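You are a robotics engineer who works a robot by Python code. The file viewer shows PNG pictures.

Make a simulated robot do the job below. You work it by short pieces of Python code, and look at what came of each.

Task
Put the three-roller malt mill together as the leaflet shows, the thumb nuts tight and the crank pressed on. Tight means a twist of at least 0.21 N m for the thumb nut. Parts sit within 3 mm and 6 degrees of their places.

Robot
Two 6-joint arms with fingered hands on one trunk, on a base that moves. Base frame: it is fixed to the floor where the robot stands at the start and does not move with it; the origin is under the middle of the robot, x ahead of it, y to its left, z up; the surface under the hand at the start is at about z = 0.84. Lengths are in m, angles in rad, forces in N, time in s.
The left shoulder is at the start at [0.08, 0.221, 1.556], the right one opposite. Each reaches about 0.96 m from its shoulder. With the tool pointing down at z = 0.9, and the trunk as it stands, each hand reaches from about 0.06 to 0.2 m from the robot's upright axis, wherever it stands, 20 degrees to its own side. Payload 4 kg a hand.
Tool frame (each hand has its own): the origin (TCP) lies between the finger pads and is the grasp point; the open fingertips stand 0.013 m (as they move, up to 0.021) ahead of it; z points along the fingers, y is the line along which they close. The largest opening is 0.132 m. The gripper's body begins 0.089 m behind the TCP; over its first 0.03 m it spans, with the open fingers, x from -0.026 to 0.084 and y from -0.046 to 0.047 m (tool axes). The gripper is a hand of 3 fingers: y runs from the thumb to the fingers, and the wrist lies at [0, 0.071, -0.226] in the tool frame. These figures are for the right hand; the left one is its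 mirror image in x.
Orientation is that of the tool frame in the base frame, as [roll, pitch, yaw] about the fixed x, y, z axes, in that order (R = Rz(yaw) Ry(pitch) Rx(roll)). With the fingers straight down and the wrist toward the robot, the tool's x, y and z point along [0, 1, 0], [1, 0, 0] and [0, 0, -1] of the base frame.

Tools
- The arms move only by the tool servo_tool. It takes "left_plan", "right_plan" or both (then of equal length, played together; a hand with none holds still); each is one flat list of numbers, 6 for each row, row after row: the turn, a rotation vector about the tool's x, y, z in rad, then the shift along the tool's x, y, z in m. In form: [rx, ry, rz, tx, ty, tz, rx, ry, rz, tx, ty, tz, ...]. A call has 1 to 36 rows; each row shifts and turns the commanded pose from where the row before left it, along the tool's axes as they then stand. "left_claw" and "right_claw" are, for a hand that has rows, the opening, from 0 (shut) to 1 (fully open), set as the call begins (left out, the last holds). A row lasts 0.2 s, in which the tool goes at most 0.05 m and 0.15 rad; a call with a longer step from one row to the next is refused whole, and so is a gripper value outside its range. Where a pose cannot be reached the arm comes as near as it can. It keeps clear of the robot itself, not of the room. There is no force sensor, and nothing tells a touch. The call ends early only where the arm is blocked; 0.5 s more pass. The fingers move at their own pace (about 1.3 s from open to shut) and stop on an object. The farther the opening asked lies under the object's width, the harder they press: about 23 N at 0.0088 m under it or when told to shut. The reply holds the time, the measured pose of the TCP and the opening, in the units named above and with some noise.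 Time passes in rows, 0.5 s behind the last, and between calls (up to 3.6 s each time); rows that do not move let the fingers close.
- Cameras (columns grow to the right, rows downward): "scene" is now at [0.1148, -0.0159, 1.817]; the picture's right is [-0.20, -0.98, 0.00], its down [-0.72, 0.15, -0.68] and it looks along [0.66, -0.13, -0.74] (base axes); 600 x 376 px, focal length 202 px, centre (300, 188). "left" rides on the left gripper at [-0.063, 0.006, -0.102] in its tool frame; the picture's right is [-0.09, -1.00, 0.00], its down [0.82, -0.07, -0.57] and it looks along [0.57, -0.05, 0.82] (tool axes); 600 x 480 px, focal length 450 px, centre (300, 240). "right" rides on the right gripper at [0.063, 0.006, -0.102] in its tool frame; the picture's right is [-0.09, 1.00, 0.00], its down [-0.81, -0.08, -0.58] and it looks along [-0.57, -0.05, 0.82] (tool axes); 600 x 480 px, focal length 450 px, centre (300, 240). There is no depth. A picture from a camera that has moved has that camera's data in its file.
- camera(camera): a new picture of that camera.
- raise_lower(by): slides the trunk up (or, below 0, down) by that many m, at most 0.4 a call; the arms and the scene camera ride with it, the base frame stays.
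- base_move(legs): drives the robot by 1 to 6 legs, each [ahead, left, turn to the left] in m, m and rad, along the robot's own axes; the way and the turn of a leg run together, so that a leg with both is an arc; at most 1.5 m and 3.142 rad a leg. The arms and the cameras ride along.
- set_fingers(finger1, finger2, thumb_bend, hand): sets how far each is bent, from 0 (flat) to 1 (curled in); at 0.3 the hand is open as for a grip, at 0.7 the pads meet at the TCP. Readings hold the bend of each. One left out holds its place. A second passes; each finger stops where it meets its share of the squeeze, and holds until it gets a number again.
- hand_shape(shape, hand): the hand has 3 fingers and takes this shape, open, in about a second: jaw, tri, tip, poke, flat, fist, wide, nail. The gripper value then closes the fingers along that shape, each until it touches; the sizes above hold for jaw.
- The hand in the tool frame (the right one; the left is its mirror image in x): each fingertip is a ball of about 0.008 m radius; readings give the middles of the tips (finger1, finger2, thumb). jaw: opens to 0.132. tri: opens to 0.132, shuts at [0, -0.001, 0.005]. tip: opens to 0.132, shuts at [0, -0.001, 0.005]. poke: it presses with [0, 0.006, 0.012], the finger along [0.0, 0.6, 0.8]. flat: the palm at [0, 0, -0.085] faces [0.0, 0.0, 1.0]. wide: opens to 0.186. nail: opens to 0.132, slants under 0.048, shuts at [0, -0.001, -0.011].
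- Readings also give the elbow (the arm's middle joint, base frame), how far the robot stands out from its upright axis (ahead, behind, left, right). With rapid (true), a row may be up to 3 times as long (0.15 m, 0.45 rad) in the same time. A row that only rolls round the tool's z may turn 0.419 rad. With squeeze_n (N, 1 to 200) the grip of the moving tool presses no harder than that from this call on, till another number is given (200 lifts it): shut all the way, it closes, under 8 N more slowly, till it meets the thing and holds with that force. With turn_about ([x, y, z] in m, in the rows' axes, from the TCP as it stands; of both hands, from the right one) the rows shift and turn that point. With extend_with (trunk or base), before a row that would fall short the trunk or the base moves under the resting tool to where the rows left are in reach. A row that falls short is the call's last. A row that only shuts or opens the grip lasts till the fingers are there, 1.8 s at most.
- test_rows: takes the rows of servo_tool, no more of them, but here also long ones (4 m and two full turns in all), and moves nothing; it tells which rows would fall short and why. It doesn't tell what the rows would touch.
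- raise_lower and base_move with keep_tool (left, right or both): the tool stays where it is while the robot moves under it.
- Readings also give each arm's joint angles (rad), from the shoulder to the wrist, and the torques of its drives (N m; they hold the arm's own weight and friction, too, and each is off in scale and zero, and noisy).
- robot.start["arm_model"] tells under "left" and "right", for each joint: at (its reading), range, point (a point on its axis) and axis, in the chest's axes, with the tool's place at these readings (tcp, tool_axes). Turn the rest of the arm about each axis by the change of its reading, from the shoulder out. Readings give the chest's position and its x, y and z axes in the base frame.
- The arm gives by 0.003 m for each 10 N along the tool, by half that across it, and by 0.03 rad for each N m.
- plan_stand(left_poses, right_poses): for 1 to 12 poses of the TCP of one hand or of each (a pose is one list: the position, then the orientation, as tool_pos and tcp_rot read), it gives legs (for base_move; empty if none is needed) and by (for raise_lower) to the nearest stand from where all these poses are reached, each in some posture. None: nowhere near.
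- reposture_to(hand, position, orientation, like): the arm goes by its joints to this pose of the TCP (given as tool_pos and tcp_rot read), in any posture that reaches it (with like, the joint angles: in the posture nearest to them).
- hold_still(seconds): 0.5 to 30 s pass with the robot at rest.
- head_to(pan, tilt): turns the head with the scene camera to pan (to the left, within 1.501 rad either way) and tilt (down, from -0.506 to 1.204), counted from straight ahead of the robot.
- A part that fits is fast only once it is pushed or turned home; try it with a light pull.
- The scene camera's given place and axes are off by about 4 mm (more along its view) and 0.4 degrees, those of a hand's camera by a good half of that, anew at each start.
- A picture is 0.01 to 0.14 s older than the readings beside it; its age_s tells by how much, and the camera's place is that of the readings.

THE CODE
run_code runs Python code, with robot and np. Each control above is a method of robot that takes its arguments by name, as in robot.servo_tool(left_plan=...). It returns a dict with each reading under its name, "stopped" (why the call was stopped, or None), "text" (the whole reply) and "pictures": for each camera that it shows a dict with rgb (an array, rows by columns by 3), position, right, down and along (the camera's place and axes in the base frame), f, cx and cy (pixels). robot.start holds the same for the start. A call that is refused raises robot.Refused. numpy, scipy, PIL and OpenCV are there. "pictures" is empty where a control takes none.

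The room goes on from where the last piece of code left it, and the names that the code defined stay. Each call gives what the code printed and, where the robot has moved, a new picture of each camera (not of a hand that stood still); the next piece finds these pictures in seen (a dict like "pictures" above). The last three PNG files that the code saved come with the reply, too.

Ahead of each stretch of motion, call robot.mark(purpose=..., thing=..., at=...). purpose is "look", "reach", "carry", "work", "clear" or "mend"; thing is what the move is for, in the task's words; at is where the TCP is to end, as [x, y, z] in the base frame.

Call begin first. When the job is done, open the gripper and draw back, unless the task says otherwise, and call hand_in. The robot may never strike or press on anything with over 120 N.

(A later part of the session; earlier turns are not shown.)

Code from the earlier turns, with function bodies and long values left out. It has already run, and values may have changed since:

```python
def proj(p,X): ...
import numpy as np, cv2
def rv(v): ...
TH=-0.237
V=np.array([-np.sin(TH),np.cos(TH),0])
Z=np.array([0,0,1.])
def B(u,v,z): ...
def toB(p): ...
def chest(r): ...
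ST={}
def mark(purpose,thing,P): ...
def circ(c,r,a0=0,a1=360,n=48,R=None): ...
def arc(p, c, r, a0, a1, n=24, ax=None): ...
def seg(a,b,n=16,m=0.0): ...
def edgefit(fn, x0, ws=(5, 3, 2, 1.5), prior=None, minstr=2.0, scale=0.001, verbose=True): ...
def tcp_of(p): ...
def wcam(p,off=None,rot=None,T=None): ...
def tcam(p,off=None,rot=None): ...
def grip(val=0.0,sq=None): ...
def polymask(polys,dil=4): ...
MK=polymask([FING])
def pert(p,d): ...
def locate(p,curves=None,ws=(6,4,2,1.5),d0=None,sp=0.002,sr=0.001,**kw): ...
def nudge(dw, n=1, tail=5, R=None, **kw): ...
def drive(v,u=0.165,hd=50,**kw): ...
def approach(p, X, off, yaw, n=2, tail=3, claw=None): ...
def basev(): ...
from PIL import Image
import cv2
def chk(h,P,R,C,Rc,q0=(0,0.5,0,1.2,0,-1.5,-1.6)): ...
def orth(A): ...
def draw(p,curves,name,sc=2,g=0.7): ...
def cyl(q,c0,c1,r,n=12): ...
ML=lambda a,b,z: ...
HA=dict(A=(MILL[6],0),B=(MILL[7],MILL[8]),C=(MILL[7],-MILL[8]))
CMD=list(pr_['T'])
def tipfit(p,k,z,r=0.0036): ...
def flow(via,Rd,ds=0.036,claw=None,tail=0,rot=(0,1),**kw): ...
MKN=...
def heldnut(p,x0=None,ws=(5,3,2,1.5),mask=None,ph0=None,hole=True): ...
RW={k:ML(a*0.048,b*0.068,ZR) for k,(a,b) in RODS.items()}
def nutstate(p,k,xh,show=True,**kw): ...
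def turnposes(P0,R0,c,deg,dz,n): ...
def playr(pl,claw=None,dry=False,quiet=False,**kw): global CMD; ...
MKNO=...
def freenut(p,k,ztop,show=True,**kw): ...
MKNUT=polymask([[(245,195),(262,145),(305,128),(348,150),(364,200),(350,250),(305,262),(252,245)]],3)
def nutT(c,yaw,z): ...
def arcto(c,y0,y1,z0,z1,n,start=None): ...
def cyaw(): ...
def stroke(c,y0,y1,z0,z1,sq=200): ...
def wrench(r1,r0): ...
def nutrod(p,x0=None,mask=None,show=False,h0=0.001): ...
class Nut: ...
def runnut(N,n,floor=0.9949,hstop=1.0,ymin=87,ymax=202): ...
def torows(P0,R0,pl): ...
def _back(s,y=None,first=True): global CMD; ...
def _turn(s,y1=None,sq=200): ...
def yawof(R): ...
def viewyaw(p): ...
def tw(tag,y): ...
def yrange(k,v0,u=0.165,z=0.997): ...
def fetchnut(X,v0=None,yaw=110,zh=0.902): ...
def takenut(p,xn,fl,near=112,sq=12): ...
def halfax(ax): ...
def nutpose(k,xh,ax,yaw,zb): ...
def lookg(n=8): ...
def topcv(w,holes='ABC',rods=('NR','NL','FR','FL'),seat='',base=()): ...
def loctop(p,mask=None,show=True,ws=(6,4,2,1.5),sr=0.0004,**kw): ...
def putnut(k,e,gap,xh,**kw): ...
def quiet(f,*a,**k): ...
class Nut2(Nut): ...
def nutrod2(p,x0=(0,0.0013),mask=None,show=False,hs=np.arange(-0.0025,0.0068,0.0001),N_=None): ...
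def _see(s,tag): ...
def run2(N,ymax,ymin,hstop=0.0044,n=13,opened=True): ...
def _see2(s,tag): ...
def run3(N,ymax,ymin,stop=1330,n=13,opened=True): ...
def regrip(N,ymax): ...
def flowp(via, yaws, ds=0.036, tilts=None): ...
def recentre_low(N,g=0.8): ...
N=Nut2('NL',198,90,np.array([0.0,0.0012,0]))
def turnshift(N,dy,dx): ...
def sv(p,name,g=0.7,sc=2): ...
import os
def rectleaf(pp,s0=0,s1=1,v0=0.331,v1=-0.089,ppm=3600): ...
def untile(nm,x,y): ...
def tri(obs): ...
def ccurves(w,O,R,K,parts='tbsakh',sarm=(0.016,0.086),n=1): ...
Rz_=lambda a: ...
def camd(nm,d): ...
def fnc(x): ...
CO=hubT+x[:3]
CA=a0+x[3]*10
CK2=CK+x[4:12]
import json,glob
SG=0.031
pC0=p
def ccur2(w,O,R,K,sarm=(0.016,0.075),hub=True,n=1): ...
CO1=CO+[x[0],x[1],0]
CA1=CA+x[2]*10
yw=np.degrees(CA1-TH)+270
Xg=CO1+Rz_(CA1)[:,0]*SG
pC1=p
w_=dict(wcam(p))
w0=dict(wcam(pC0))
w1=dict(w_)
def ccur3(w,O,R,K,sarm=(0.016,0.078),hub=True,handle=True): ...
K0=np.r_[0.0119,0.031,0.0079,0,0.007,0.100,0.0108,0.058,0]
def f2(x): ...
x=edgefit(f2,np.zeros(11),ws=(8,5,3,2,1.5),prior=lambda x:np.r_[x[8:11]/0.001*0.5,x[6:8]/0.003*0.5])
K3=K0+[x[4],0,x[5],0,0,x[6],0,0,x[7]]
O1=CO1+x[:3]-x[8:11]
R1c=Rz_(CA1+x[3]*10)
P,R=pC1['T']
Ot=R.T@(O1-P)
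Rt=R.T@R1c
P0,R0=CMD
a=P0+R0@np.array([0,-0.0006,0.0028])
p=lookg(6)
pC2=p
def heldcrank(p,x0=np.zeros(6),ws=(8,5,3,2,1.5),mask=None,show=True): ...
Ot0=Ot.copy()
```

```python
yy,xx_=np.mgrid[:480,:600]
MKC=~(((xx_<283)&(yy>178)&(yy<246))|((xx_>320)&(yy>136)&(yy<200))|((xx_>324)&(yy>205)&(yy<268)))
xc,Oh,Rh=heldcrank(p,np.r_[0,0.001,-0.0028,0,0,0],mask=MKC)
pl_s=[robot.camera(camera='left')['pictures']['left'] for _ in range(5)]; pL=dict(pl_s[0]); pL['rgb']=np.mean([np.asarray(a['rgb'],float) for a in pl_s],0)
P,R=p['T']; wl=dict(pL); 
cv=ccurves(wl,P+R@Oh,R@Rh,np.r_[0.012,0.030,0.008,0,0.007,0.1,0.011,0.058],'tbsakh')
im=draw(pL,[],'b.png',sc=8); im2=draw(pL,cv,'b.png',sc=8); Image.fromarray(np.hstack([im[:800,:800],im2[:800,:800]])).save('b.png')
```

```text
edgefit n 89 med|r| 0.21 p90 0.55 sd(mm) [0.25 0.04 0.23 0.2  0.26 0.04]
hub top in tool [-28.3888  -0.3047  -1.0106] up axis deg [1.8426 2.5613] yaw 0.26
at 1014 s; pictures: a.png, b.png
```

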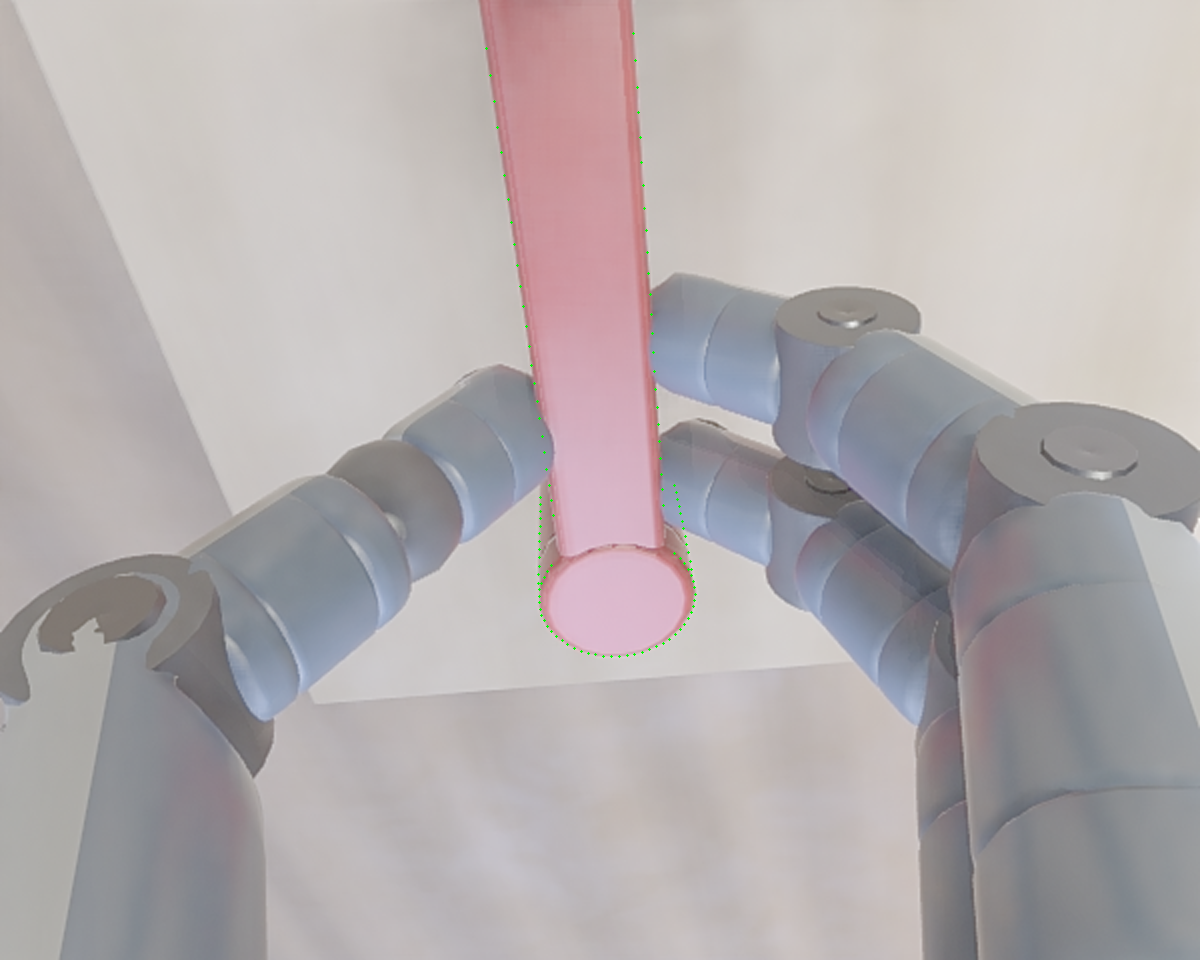

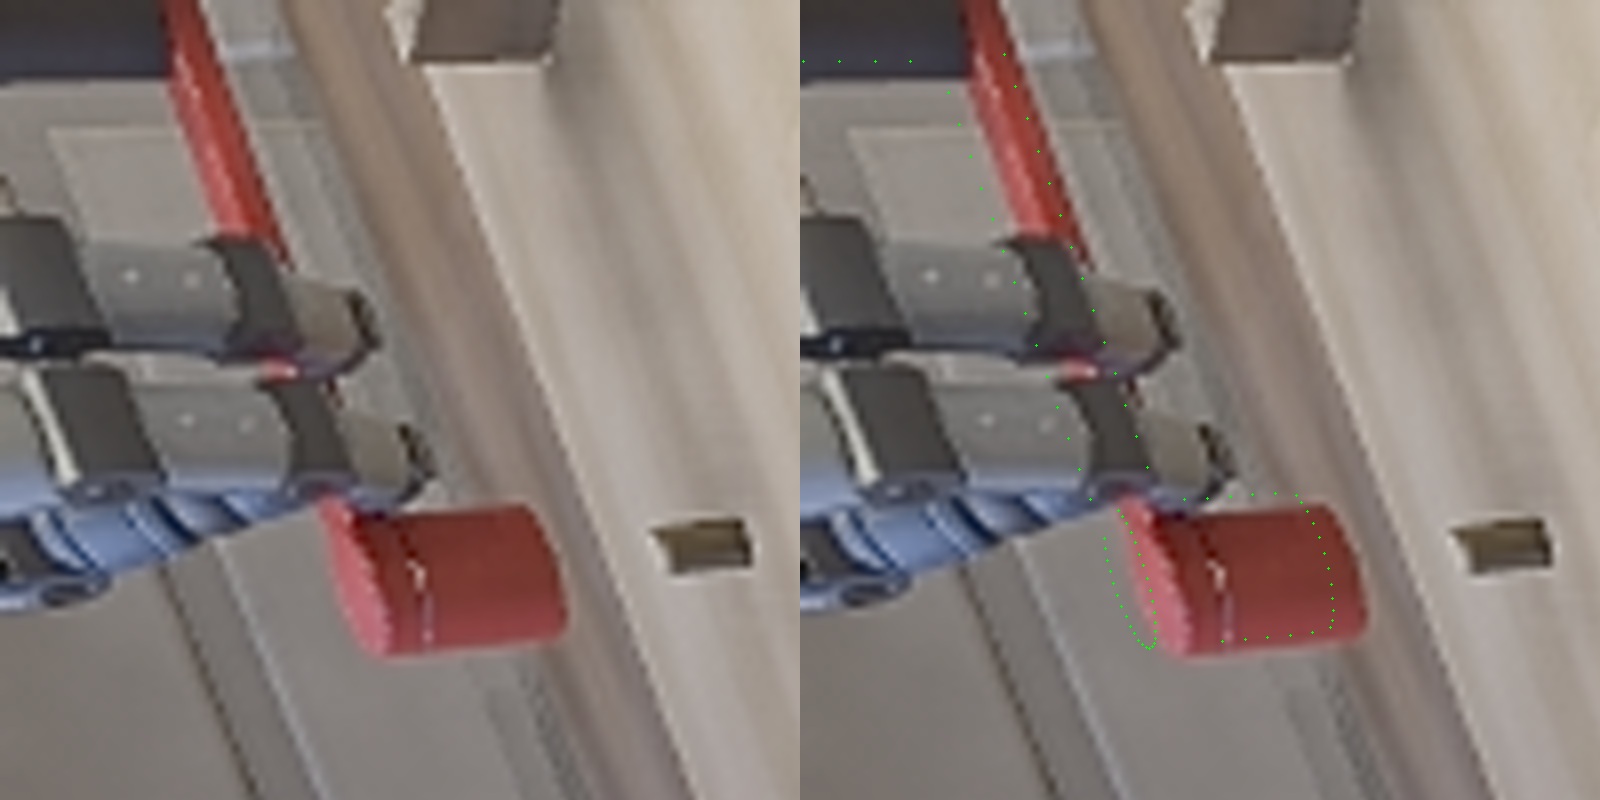

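```python
fs=sorted(glob.glob('pics/*_left.png'),key=lambda s:int(os.path.basename(s).split('_')[0]))[-14:]
for f in fs:
    j=json.load(open(f[:-4]+'.json')) if os.path.exists(f[:-4]+'.json') else {}
    im=np.asarray(Image.open(f).convert('RGB'),float); red=(im[:100,:110,0]>1.7*im[:100,:110,1])&(im[:100,:110,0]>80); ys,xs=np.nonzero(red)
    print(f,np.round(j.get('position',[0]),4),red.sum(),xs.max() if len(xs) else None)
```

```text
pics/2360_left.png [0.2347 0.2621 1.0737] 0 None
pics/2368_left.png [0.2352 0.2622 1.0737] 3 33
pics/2376_left.png [0.236  0.2628 1.0726] 4 32
pics/2384_left.png [0.236  0.2627 1.0726] 7 37
pics/2392_left.png [0.2357 0.263  1.0726] 1 24
pics/2393_left.png [0.2357 0.263  1.0726] 8 38
pics/2412_left.png [ 0.1364 -0.1394  1.074 ] 757 94
pics/2421_left.png [ 0.1375 -0.1361  1.0721] 449 92
pics/2431_left.png [ 0.1377 -0.136   1.0721] 513 70
pics/2432_left.png [ 0.1377 -0.136   1.0721] 491 70
pics/2433_left.png [ 0.1377 -0.136   1.0721] 554 70
pics/2434_left.png [ 0.1377 -0.136   1.0721] 532 70
pics/2435_left.png [ 0.1377 -0.136   1.0721] 495 70
pics/2436_left.png [ 0.1377 -0.136   1.0721] 526 70
at 1014 s; pictures: none, as the robot has not moved
```

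```python
def loadpic(n):
    j=json.load(open('pics/%s.json'%n)); d={k_:(np.array(v_) if isinstance(v_,list) else v_) for k_,v_ in j.items()}; d['rgb']=np.asarray(Image.open('pics/%s.png'%n).convert('RGB')); 
    for k_ in ('f','cx','cy'): d.setdefault(k_,pL[k_])
    return d
La,Lb=loadpic('2412_left'),loadpic('2421_left')
def redpic(d):
    e={k_:v_ for k_,v_ in d.items() if k_ not in ('g','mask')}; im=np.asarray(d['rgb'],float); e['rgb']=im; return e
def side(w,O,R,K,segs):
    rh,H,hw,da,ta,L,rk,hk=K; ex,ey,ez=R.T; sg=np.sign((w['position']-O)@ey); o=[]
    for s0,s1 in segs:
        o.append((w,seg(O+ex*s0-sg*ey*hw-ez*da,O+ex*s1-sg*ey*hw-ez*da,12))); o.append((w,seg(O+ex*s0+sg*ey*hw-ez*(da+ta),O+ex*s1+sg*ey*hw-ez*(da+ta),12)))
    o+=cyl(w,O-ez*0.012,O-ez*(H-0.002),rh,8); o.append((w,arc(w,O-ez*H,rh,-60,60,10,ez))); o.append((w,circ(O,rh,150,270,10,R)) if False else (w,arc(w,O,rh,120,240,10,ez)))
    c=cyl(w,O+ex*L+ez*0.003,O+ex*L+ez*0.027,rk,10); o+=c
    return o
KS=np.r_[0.012,0.030,0.0076,0.0003,0.0065,0.1,0.011,0.058]
def sidefit(d,O,R,segs,freeK=False,K=KS,free=(0,)):
    w=redpic(d); ax=w['along']; ray_=(O-w['position'])/np.linalg.norm(O-w['position']); e1=np.cross(ray_,Z); e1/=np.linalg.norm(e1); e2=np.cross(e1,ray_)
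    def fn(x):
        K_=K+(np.r_[0,x[4],0,0,x[5],0,0,0] if freeK else 0)
        return side(w,O+e1*x[0]+e2*x[1],rv(R[:,1]*x[2]*20+R[:,0]*x[3]*20)@R,K_,segs)
    x=edgefit(fn,np.zeros(6),ws=(6,4,2,1.5),prior=lambda x:np.r_[x[3]*20/0.02,x[4:]/0.002*0.5])
    print('shift',x[:2]*1000,'pitch %.2f roll %.2f'%(np.degrees(x[2]*20),np.degrees(x[3]*20)),x[4:]*1000); return x,fn(x),w
Ob=CO1.copy(); Ob[2]=0.8855
xa,cva,wa_=sidefit(La,Ob,R1c,[(0.016,0.05),(0.05,0.085)],True)
xb,cvb,wb_=sidefit(Lb,Ob,R1c,[(0.058,0.085)],True)
P,R=pC2['T']; xq,cvq,wq_=sidefit(pL,P+R@Oh,R@Rh,[(0.058,0.085)],True)
Image.fromarray(np.hstack([draw(w__,c__,'b.png',sc=6)[:560,:600] for w__,c__ in ((wa_,cva),(wb_,cvb),(wq_,cvq))])).save('b.png')
```

```text
edgefit n 94 med|r| 0.13 p90 0.58 sd(mm) [0.17 0.29 0.23 0.83 0.43 0.34]
shift [ -5.3552 -12.2988] pitch -0.36 roll -0.51 [ -9.3774 -10.4705]
edgefit n 70 med|r| 0.15 p90 0.97 sd(mm) [0.16 0.37 0.26 0.68 0.47 0.38]
shift [-4.3674 -8.772 ] pitch -0.89 roll -0.38 [-5.2048 -5.5778]
edgefit n 68 med|r| 0.27 p90 1.05 sd(mm) [0.2  0.41 0.3  0.64 0.5  0.39]
shift [-3.3208 -8.2125] pitch -3.75 roll 0.31 [-3.5785 -1.0668]
at 1014 s; pictures: b.png
```

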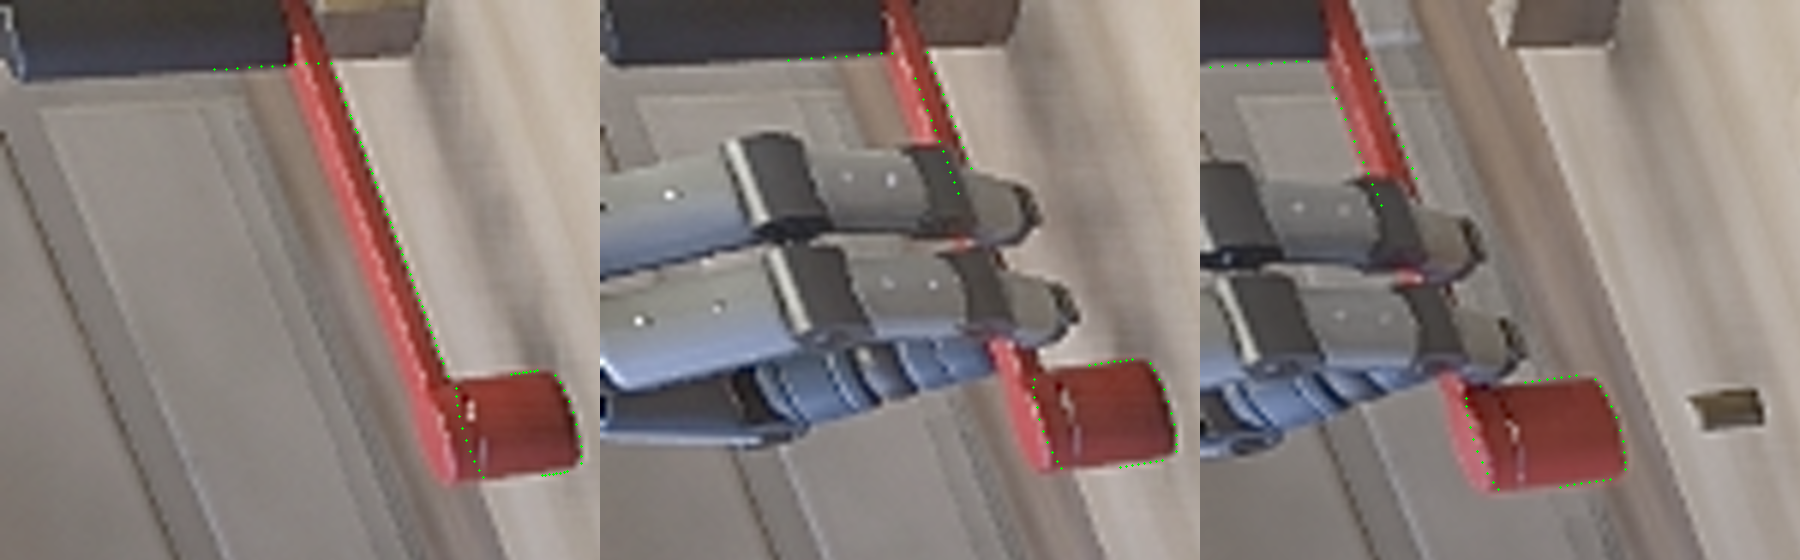

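```python
def redpic(d):
    e={k_:v_ for k_,v_ in d.items() if k_ not in ('g','mask')}; im=np.asarray(d['rgb'],float); r_=np.clip((im[...,0]-1.15*im[...,1])/(im[...,0]+10)/0.4,0,1)*200; e['rgb']=np.dstack([r_,r_,r_]); return e
def sidefit(d,O,R,segs,K,x0,freeK=False):
    w=redpic(d); wk={k_:v_ for k_,v_ in d.items() if k_ not in ('g','mask')}; ray_=(O-w['position'])/np.linalg.norm(O-w['position']); e1=np.cross(ray_,Z); e1/=np.linalg.norm(e1); e2=np.cross(e1,ray_)
    def fn(x):
        K_=K+(np.r_[0,x[4],0,0,x[5],0,0,0] if freeK else 0); O_=O+e1*x[0]+e2*x[1]; R_=rv(R[:,1]*x[2]*20+R[:,0]*x[3]*20)@R
        return side(w,O_,R_,K_,segs)[:-2]+side(wk,O_,R_,K_,segs)[-2:]
    x=edgefit(fn,np.r_[x0,0,0,0,0],ws=(3,2,1.5),prior=lambda x:np.r_[x[3]*20/0.02,x[4:]/0.001*0.5])
    print('shift',x[:2]*1000,'pitch %.2f roll %.2f'%(np.degrees(x[2]*20),np.degrees(x[3]*20)),x[4:]*1000); return x,fn(x),wk
xa,cva,wa_=sidefit(La,Ob,R1c,[(0.016,0.05),(0.05,0.085)],KS,[-0.005,-0.003],True)
KS2=KS+np.r_[0,xa[4],0,0,xa[5],0,0,0]
xb,cvb,wb_=sidefit(Lb,Ob,R1c,[(0.06,0.085)],KS2,[-0.004,-0.003])
xq,cvq,wq_=sidefit(pL,P+R@Oh,R@Rh,[(0.06,0.085)],KS2,[-0.003,-0.004])
Image.fromarray(np.hstack([draw(w__,c__,'b.png',sc=6)[:560,:600] for w__,c__ in ((wa_,cva),(wb_,cvb),(wq_,cvq))])).save('b.png')
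```

```text
edgefit n 94 med|r| 0.06 p90 0.25 sd(mm) [0.16 0.22 0.18 0.6  0.36 0.25]
shift [-5.2366 -0.846 ] pitch -0.20 roll -0.31 [2.4359 1.2903]
edgefit n 68 med|r| 0.06 p90 0.30 sd(mm) [0.15 0.18 0.16 0.59 1.   1.  ]
shift [-4.1835 -1.4171] pitch -0.24 roll -0.44 [0. 0.]
edgefit n 67 med|r| 0.19 p90 0.31 sd(mm) [0.15 0.19 0.17 0.8  1.   1.  ]
shift [-2.9951 -2.6869] pitch -0.44 roll -1.05 [0. 0.]
at 1014 s; pictures: b.png
```

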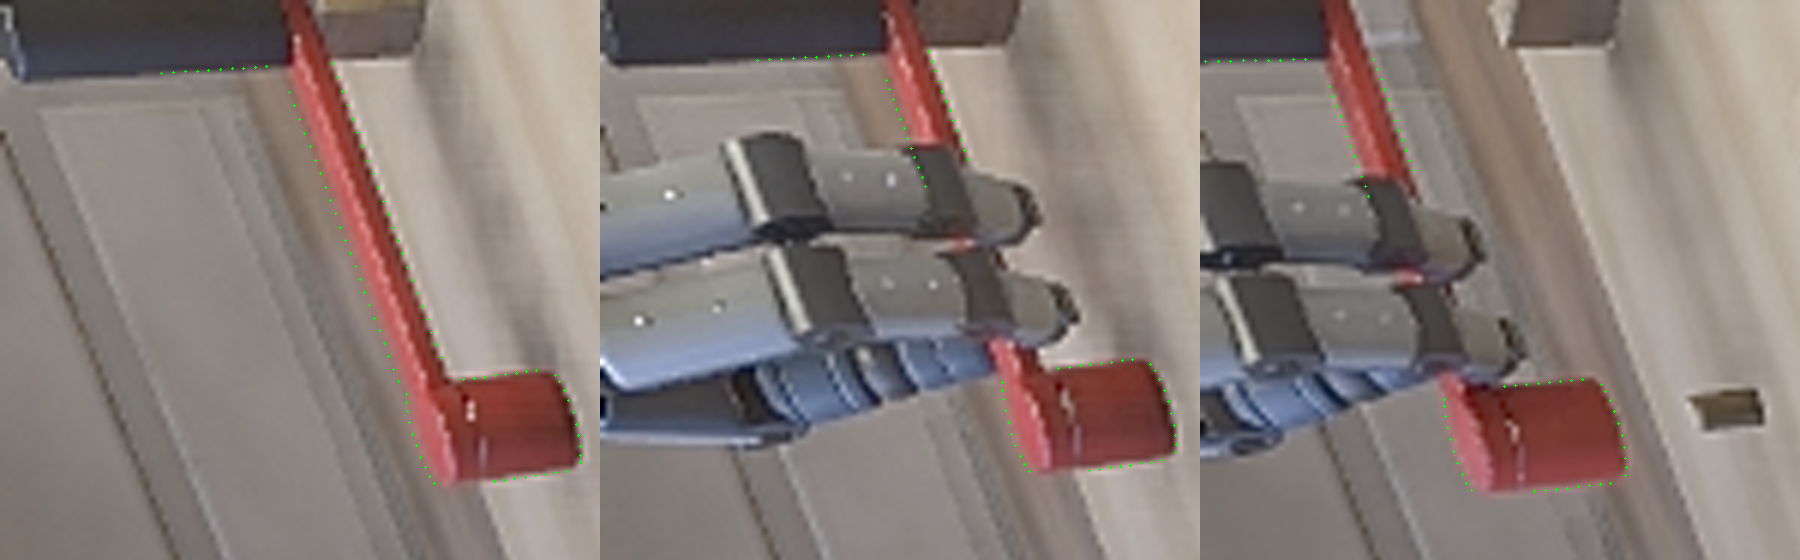

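```python
HB=0.030; dRh=rv(Rh[:,1]*np.radians(-0.15)+Rh[:,0]*np.radians(-0.45))
def crankpose(Oh,Rh,Xb,ang):
    Rc_=Rz_(TH+np.radians(ang)); Rd=Rc_@Rh.T; return Xb-Rd@(Oh-Rh[:,2]*HB),Rd
SH=ML(*HA['A'],1.0147); print(toB(SH))
v0=0.085; Pd,Rd=crankpose(Oh,dRh@Rh,B(0.892,0.105-(v0-basev()),1.045),-94); print(toB(Pd),toB(CMD[0]))
Pf,Rf=crankpose(Oh,dRh@Rh,SH,-85.1); C,Rc=chest(ST['r'])
chk('right',Pd,Rd,C,Rc,q0=(0.6,0.3,0,1.3,-0.2,-1.0,-2.8)); chk('right',Pf,Rf,C+V*(v0-basev()),Rc,q0=(0.6,0.3,0,1.3,-0.2,-1.0,-2.8))
mark('carry','crank',Pf)
b0=toB(CMD[0]); flow([b0,[b0[0]+0.002,b0[1]+0.002,0.99],toB(Pd)],Rd,ds=0.026)
p=drive(v0); p=lookg(6); pC3=p
xc,Oh,Rh=heldcrank(p,xc,mask=MKC,show=False)
MKC2=MK&~(((xx_>232)&(xx_<352)&(yy<334)))
loctop(p,mask=MKC2,holes='',seat='ABC',rods=('NR','NL','FR','FL'),show=False,ws=(10,6,4,2,1.5)); 
dS,cs=tipfit(p,'A',1.0147,0.004); draw(p,p['cv']+p['hcv']+[cs],'a.png',g=0.6)
```

```text
[0.9    0.2202 1.0147]
[ 0.8898 -0.3894  1.0748] [ 0.8751 -0.406   0.9214]
   right [ 0.8898 -0.3894  1.0748] q [ 0.6761  0.2691  0.      1.8036 -0.182  -1.4354 -2.9324] err 0.0000 leaf 0.347 elbow [ 0.516  -0.4388  1.1712] wrist [ 0.8282 -0.3786  1.3029]
   right [0.9023 0.1919 1.0445] q [ 0.4702  0.3484  0.      1.5939 -0.2172 -1.317  -2.8604] err 0.0000 leaf 0.138 elbow [0.5332 0.0647 1.1832] wrist [0.8397 0.193  1.2726]
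rows 7 leaflet clearance 0.321 min flex 1.59
t 1016.1 stopped None TCP [ 0.8918 -0.3857  1.0753] yaw 176.0 z [-0.0399 -0.0323] w 0.0126 | base [ 0.1645 -0.3797] hd 49.7 zc 1.5222
  q [0.674, 0.265, 0.0, 1.812, -0.187, -1.44, -2.93] tau [-1.94, 11.87, -1.22, 6.94, -0.03, 0.29, 0.13]
t 1019.7 stopped None TCP [0.8915 0.078  1.0754] yaw 176.5 z [-0.0415 -0.0316] w 0.0126 | base [0.164 0.079] hd 50.0 zc 1.5226
  q [0.674, 0.265, 0.0, 1.812, -0.187, -1.44, -2.93] tau [-2.3, 12.21, -1.27, 7.16, -0.19, 0.41, 0.22]
edgefit n 88 med|r| 0.19 p90 0.77 sd(mm) [0.28 0.04 0.25 0.25 0.32 0.03]
hub top in tool [-28.8846  -0.432   -0.3479] up axis deg [3.4464 3.2469] yaw 0.38
edgefit n 190 med|r| 0.31 p90 1.04 sd(mm) [0.23 0.27 0.37 0.5  0.42 0.32]
locate d(mm,bench) [-2.5484  1.8233 -1.1554] rot [-0.0031 -0.0016 -0.0001]
tip A offset bench mm [ 0.2073 -0.9535] r 3.8989559527792665
at 1020 s; pictures: scene, right, left, a.png
```

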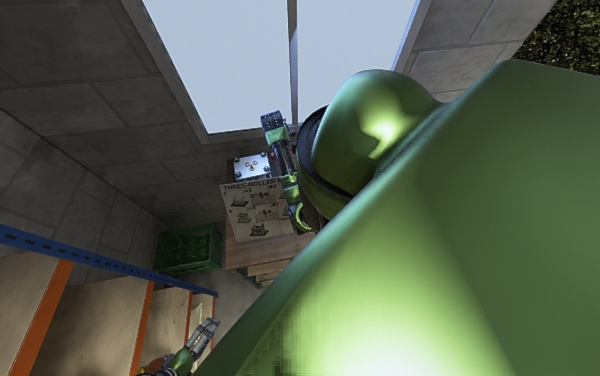

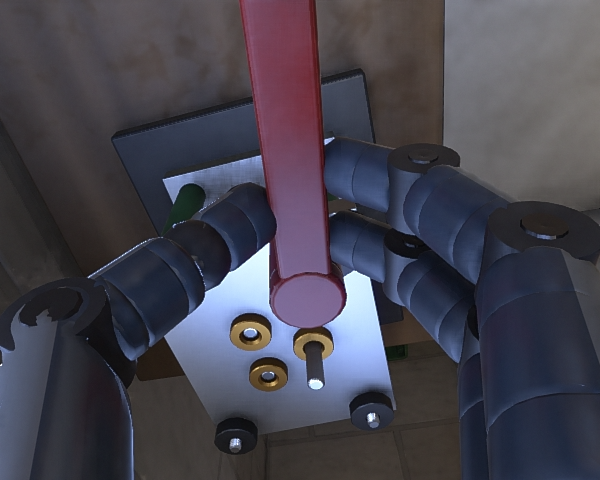

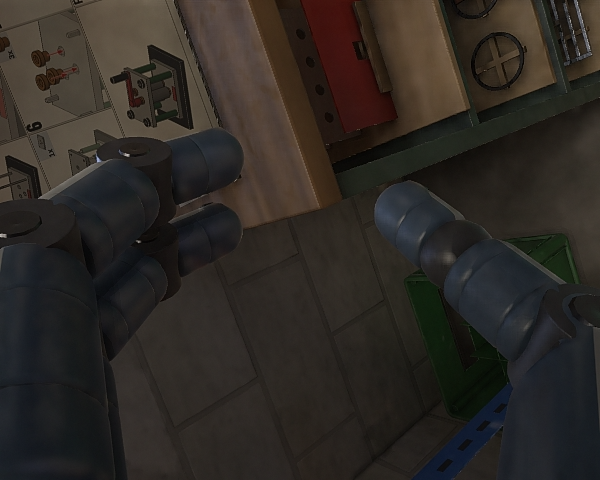

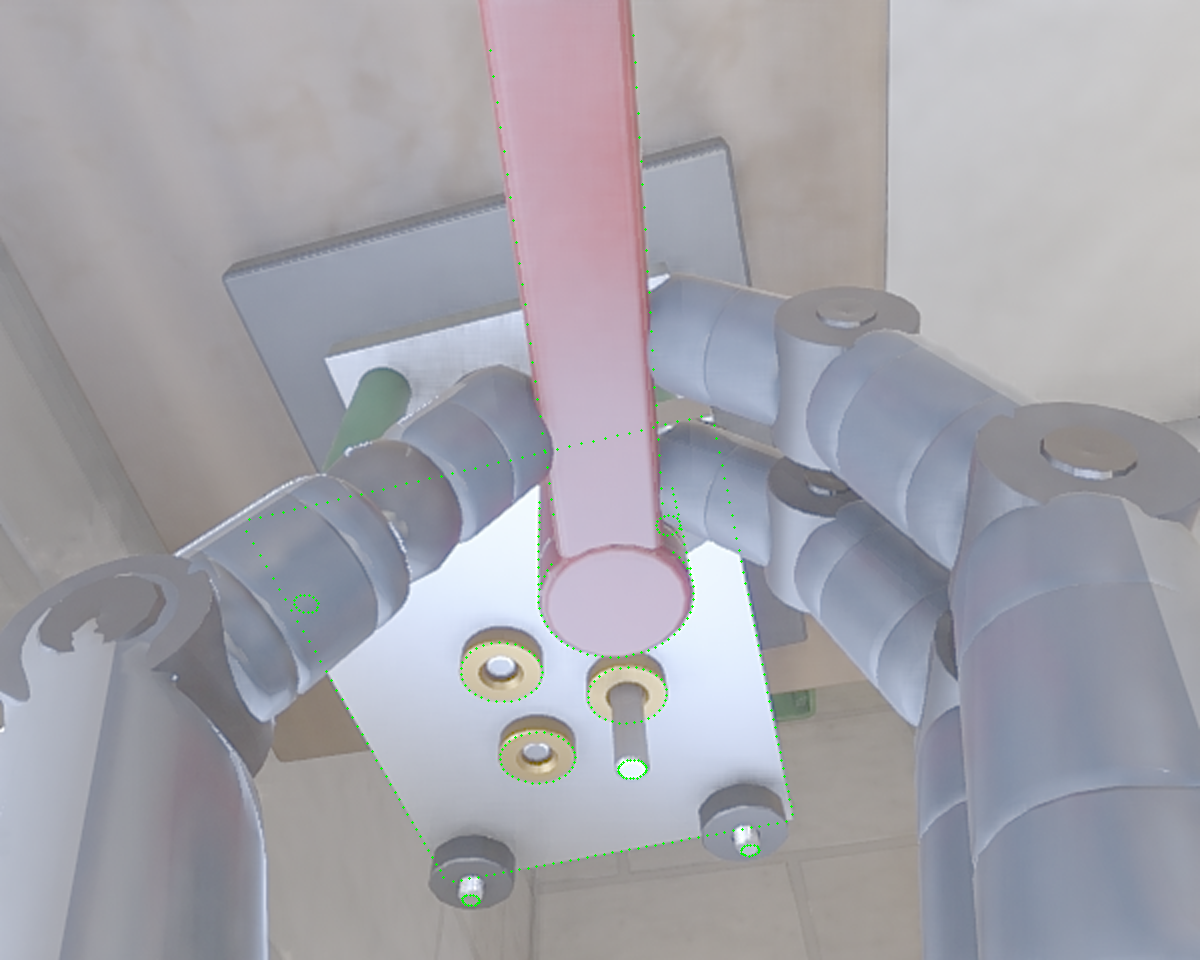

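```python
def chroma(pp):
    im=np.asarray(pp['rgb0'] if 'rgb0' in pp else pp['rgb'],float); return (im[...,0]-im[...,1])
def cpic(pp):
    q=dict(pp); c=chroma(pp); c=np.clip(c,0,None); q.pop('g',None); q.pop('mask',None); q['rgb']=np.dstack([c,c,c])*2.5; return q
for nm in ('pC1','pC2','pC3'):
    c=chroma(globals()[nm]); o=[]
    for r_ in (5,40,80,120,170):
        row=c[r_-2:r_+3].mean(0); res_=[]
        for lo,hi,sg in ((230,280,1),(300,340,-1)):
            d=sg*np.diff(row[lo:hi]); i=np.argmax(d); w__=np.clip(d[i-2:i+3],0,None); res_.append(lo+1+(np.arange(i-2,i+3)*w__).sum()/w__.sum())
        o.append(np.round(res_,2))
    col=c[:,303:310].mean(1); d=-np.diff(col[305:340]); i=np.argmax(d); w__=np.clip(d[i-2:i+3],0,None)
    print(nm,np.array(o).tolist(),'hub far edge %.2f'%(306+(np.arange(i-2,i+3)*w__).sum()/w__.sum()))
a_=draw(pC2,[],'c.png',sc=6,g=0.9)[1250:2050,1500:2200]; b_=draw(pC3,[],'c.png',sc=6,g=0.9)[1250:2050,1500:2200]; Image.fromarray(np.hstack([a_,b_])).save('c.png')
```

```text
pC1 [[237.25, 310.64], [242.06, 312.99], [248.23, 315.77], [254.77, 318.67], [262.34, 321.92]] hub far edge 319.19
pC2 [[240.39, 316.06], [245.79, 318.16], [251.33, 320.68], [257.17, 322.78], [264.39, 324.85]] hub far edge 328.20
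pC3 [[239.58, 314.33], [244.74, 316.95], [250.23, 319.42], [256.01, 322.19], [263.63, 324.19]] hub far edge 328.98
at 1020 s; pictures: c.png
```

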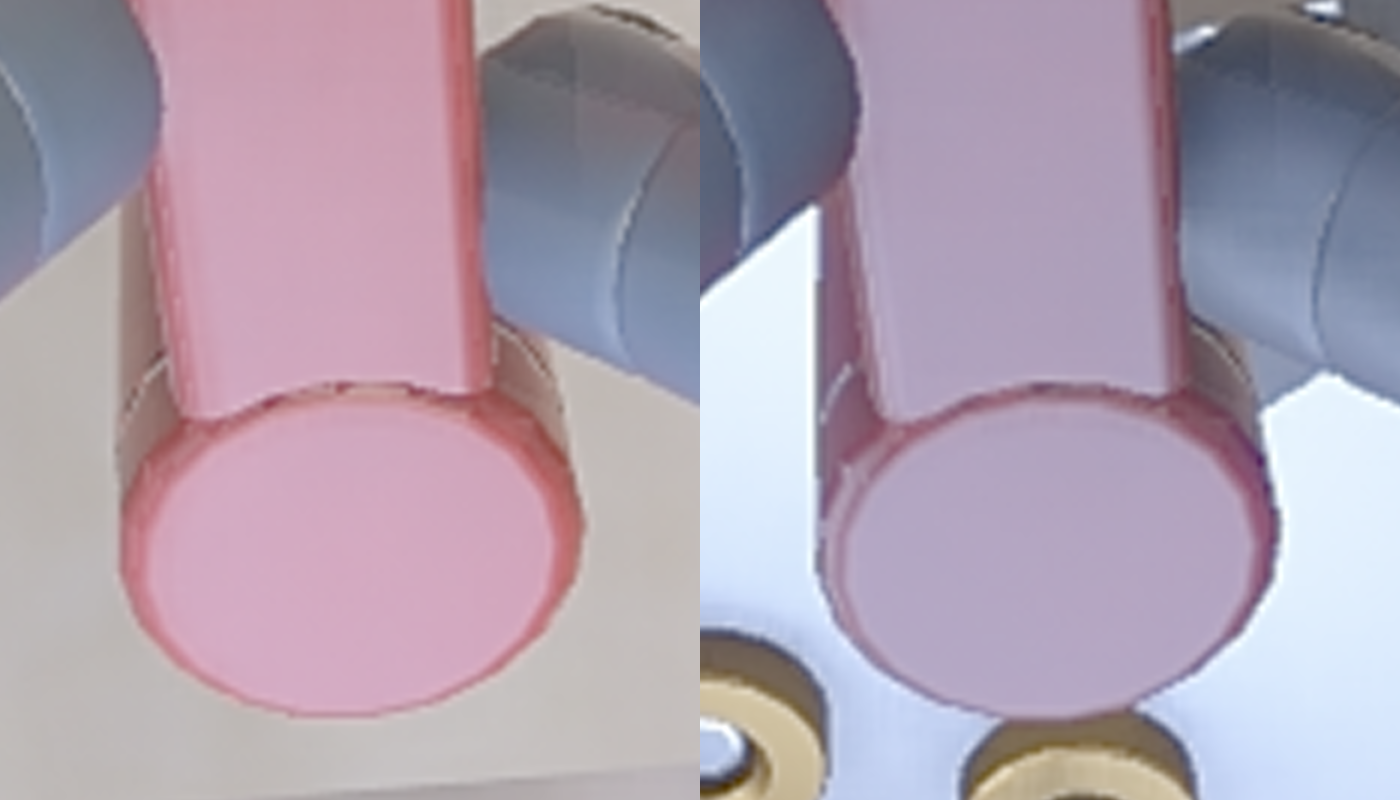

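```python
def pm(polys):
    m=np.ones((480,600),np.uint8)
    for P_ in polys: cv2.fillPoly(m,[np.array(P_,np.int32)],0)
    return cv2.erode(m,np.ones((5,5),np.uint8))>0
MKH=pm([[(238,0),(318,0),(326,145),(340,136),(392,147),(425,142),(460,155),(460,168),(512,202),(570,203),(600,225),(600,480),(457,480),(458,362),(400,308),(384,284),(345,268),(348,300),(338,320),(308,329),(278,320),(269,298),(269,243),(232,272),(206,292),(203,304),(137,362),(137,380),(129,390),(134,480),(0,480),(0,305),(40,282),(88,277),(150,238),(180,221),(195,219),(228,190),(250,182),(264,186)]])
def plcv(w,seat='ABC',rods=('NL','FL'),tip=True,nuts=True):
    o=topcv(w,holes='',seat=seat,rods=rods)
    return o
p=pC3; p['mask']=MKH
for k_ in ('g',): p.pop(k_,None)
locate(p,lambda w:topcv(w,holes='',seat='ABC',rods=('NL','FL')),ws=(8,5,3,2,1.5),sr=0.0006)
dS,cs=tipfit(p,'A',1.0147,0.004)
im=draw(p,p['cv']+[cs],'a.png',sc=4,g=0.8); Image.fromarray(im[1000:1920,600:1700]).save('a.png'); print(RW, p['T'][0],p['Tv'][0])
```

```text
edgefit n 207 med|r| 0.33 p90 1.00 sd(mm) [0.29 0.26 0.38 0.48 0.55 0.41]
locate d(mm,bench) [-2.8247  2.0645 -1.3561] rot [-0.0031 -0.0031 -0.0009]
tip A offset bench mm [ 0.112 -0.949] r 3.8988148031372125
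{'NR': array([ 0.8914, -0.0606,  0.9987]), 'NL': array([0.912 , 0.0738, 0.9987]), 'FR': array([ 0.9863, -0.0752,  0.9987]), 'FL': array([1.0069, 0.0593, 0.9987])} [ 0.885  -0.1335  1.0751] [ 0.8828 -0.1309  1.0737]
at 1020 s; pictures: a.png
```

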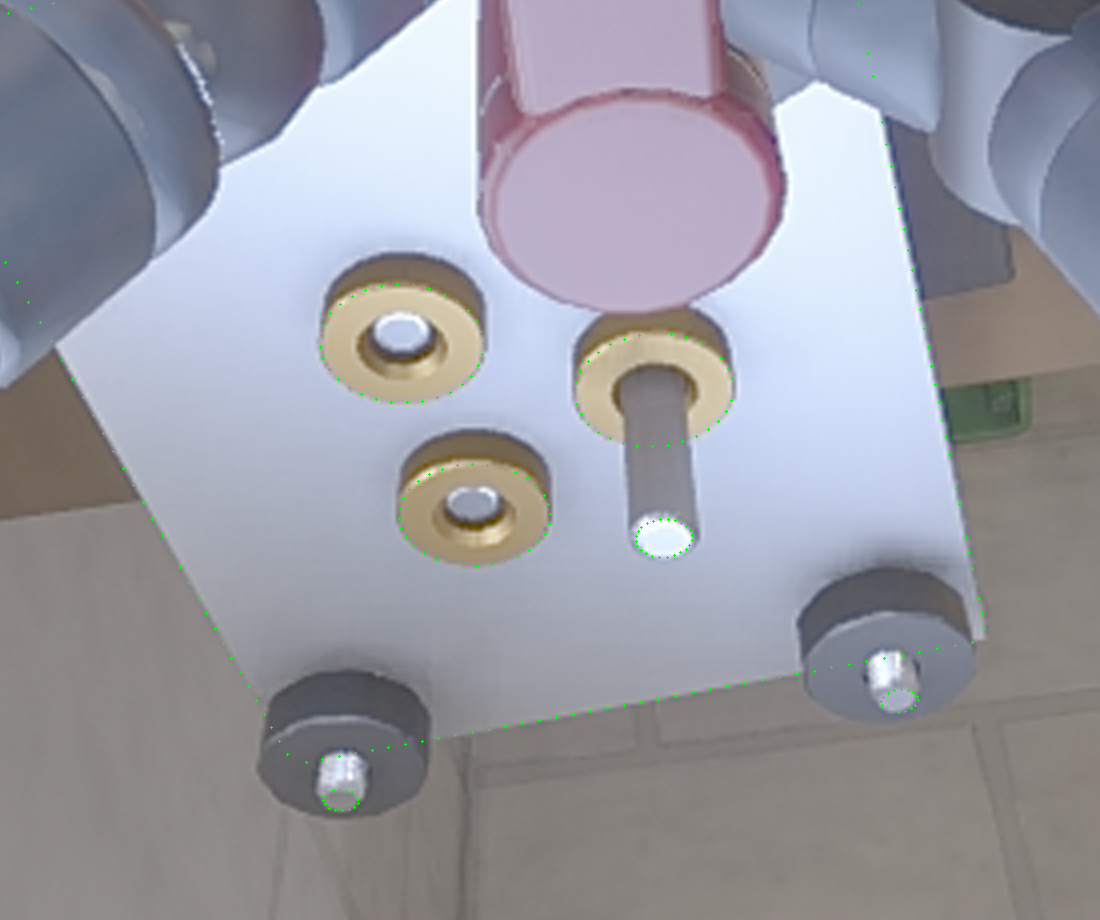

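```python
fs=sorted(glob.glob('pics/*_right.json'),key=lambda s:int(os.path.basename(s).split('_')[0])); cand={}
for f in fs:
    n_=int(os.path.basename(f).split('_')[0])
    if n_<2090 or n_>2400: continue
    d=loadpic(os.path.basename(f)[:-5]); u=proj(d,SH).ravel()
    if 12<u[0]<590 and 12<u[1]<470: cand.setdefault((round(u[0]/4),round(u[1]/4)),[]).append(n_)
for k_,v_ in cand.items(): print(np.array(k_)*4,v_)
```

```text
[ 80 360] [2126, 2127, 2128, 2129, 2130, 2131, 2204, 2205, 2206, 2207, 2208, 2209]
[ 80 356] [2133, 2134, 2135, 2136, 2137, 2138]
[ 88 364] [2148, 2149, 2150, 2151, 2152, 2153]
[ 76 352] [2162, 2163, 2164, 2165, 2166, 2167]
[ 84 356] [2176, 2177, 2178, 2179, 2180, 2181]
[ 72 348] [2190, 2191, 2192, 2193, 2194, 2195]
[ 92 372] [2218, 2219, 2220, 2221, 2222, 2223]
[ 76 360] [2232, 2233, 2234, 2235, 2236, 2237]
[ 68 356] [2246, 2247, 2248, 2249, 2250, 2251, 2260, 2261, 2262, 2263, 2264, 2265]
[ 92 380] [2274, 2275, 2276, 2277, 2278, 2279]
[ 80 364] [2288, 2289, 2290, 2291, 2292, 2293]
[ 80 376] [2302, 2303, 2304, 2305, 2306, 2307, 2308]
[ 88 372] [2331, 2332, 2333, 2334, 2335, 2336, 2337]
[ 36 312] [2378, 2379, 2380, 2381, 2382, 2383, 2384]
[ 32 316] [2386, 2387, 2388, 2389, 2390, 2391, 2392, 2394, 2395, 2396, 2397]
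at 1020 s; pictures: none, as the robot has not moved
```

```python
def avgpic(ns):
    L_=[loadpic('%d_right'%n) for n in ns if os.path.exists('pics/%d_right.json'%n)]; d=dict(L_[0]); print([np.round(toB(a['position']),4).tolist() for a in L_[::2]])
    d['rgb']=255*(np.mean([a['rgb'].astype(float) for a in L_],0)/255)**0.5; d['tcp']=tcp_of(d); d['T']=d['tcp']; return d
pS1=avgpic(range(2370,2376)); pS2=N.p
res_=[]
for pp_,nm in ((pS1,'a.png'),(pS2,'b.png')):
    m=MK&MKN&MKNUT if pp_ is pS1 else MKNO&MKNUT&MK
    pp_['mask']=m; locate(pp_,lambda w:topcv(w,holes='',seat='A',rods=('FL',)),ws=(8,5,3,2,1.5),sr=0.0005); w=pert(pp_,pp_['d']); w.pop('mask',None)
    zt_=1.009 if pp_ is pS1 else 0.997
    fn=lambda x:cyl(w,SH+[x[0],x[1],0.991-1.0147],SH+[x[0],x[1],zt_-1.0147],0.005+x[2],12)
    x=edgefit(fn,np.zeros(3),ws=(5,3,2,1.5),prior=lambda x:x/0.001*0.3); print(toB(np.r_[x[:2],0])*1000,x[2]*1000,'view from',toB(w['position']-SH))
    im=draw(pp_,pp_['cv']+fn(x)+[(w,circ(SH+[x[0],x[1],0],0.004,n=20))],nm,sc=3,g=0.8); Image.fromarray(im[:1400,:1200]).save(nm)
```

```text
[[0.8122, 0.2599, 1.0966], [0.8122, 0.2599, 1.0966], [0.8122, 0.2599, 1.0966]]
Traceback (most recent call last):
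  File "code253", line 4, in <module>
    pS1=avgpic(range(2370,2376)); pS2=N.p
  File "code253", line 3, in avgpic
    d['rgb']=255*(np.mean([a['rgb'].astype(float) for a in L_],0)/255)**0.5; d['tcp']=tcp_of(d); d['T']=d['tcp']; return d
                                                                                      ~~~~~~^^^
KeyError: 'tcp'
at 1020 s; pictures: none, as the robot has not moved
```

```python
def withT(d,ref):
    P,R=ref['T']; A0=np.stack([ref['right'],ref['down'],ref['along']],1); A1=np.stack([d['right'],d['down'],d['along']],1); Rr=orth(A1@A0.T)
    d['T']=(d['position']+Rr@(P-ref['position']),Rr@R); P2,R2=ref['tcp']; d['tcp']=(d['position']+Rr@(P2-ref['position']),Rr@R2); return d
L_=[loadpic('%d_right'%n) for n in range(2370,2376) if os.path.exists('pics/%d_right.json'%n)]; pS1=dict(L_[0]); pS1['rgb']=255*(np.mean([a['rgb'].astype(float) for a in L_],0)/255)**0.5
pS2=N.p; withT(pS1,pS2); print(toB(pS1['T'][0]),yawof(pS1['T'][1]))
for pp_,nm in ((pS1,'a.png'),(pS2,'b.png')):
    m=MK&MKN&MKNUT if pp_ is pS1 else MKNO&MKNUT&MK
    pp_['mask']=m; locate(pp_,lambda w:topcv(w,holes='',seat='A',rods=('FL',)),ws=(8,5,3,2,1.5),sr=0.0005); w=pert(pp_,pp_['d']); w.pop('mask',None)
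    zt_=1.009 if pp_ is pS1 else 0.997
    fn=lambda x:cyl(w,SH+[x[0],x[1],0.991-1.0147],SH+[x[0],x[1],zt_-1.0147],0.005+x[2],12)
    x=edgefit(fn,np.zeros(3),ws=(5,3,2,1.5),prior=lambda x:x/0.001*0.3); print(toB(np.r_[x[:2],0])*1000,x[2]*1000,'view from',toB(w['position']-SH))
    im=draw(pp_,pp_['cv']+fn(x)+[(w,circ(SH+[x[0],x[1],0],0.004,n=20))],nm,sc=3,g=0.8); Image.fromarray(im[:1400,:1200]).save(nm)
```

```text
[0.8708 0.2847 0.9947] 117.98582954955566
edgefit n 98 med|r| 0.23 p90 0.84 sd(mm) [0.07 0.07 0.12 0.47 0.46 0.37]
locate d(mm,bench) [ 0.8944 -0.8873 -1.8027] rot [-0.0002 -0.0012  0.0022]
edgefit n 23 med|r| 0.20 p90 0.50 sd(mm) [1.34 1.   0.09]
[0.036  0.0678 0.    ] -0.1308722998795075 view from [-0.089   0.038   0.0826]
edgefit n 90 med|r| 0.23 p90 0.68 sd(mm) [0.07 0.11 0.15 0.79 0.43 0.37]
locate d(mm,bench) [ 0.6073  0.2445 -1.3169] rot [-0.0029 -0.0038  0.0003]
edgefit n 12 med|r| 0.02 p90 0.04 sd(mm) [1.45 1.46 1.19]
[0.0969 0.1547 0.    ] -0.18343119646227682 view from [-0.0945  0.0537  0.0832]
at 1020 s; pictures: a.png, b.png
```

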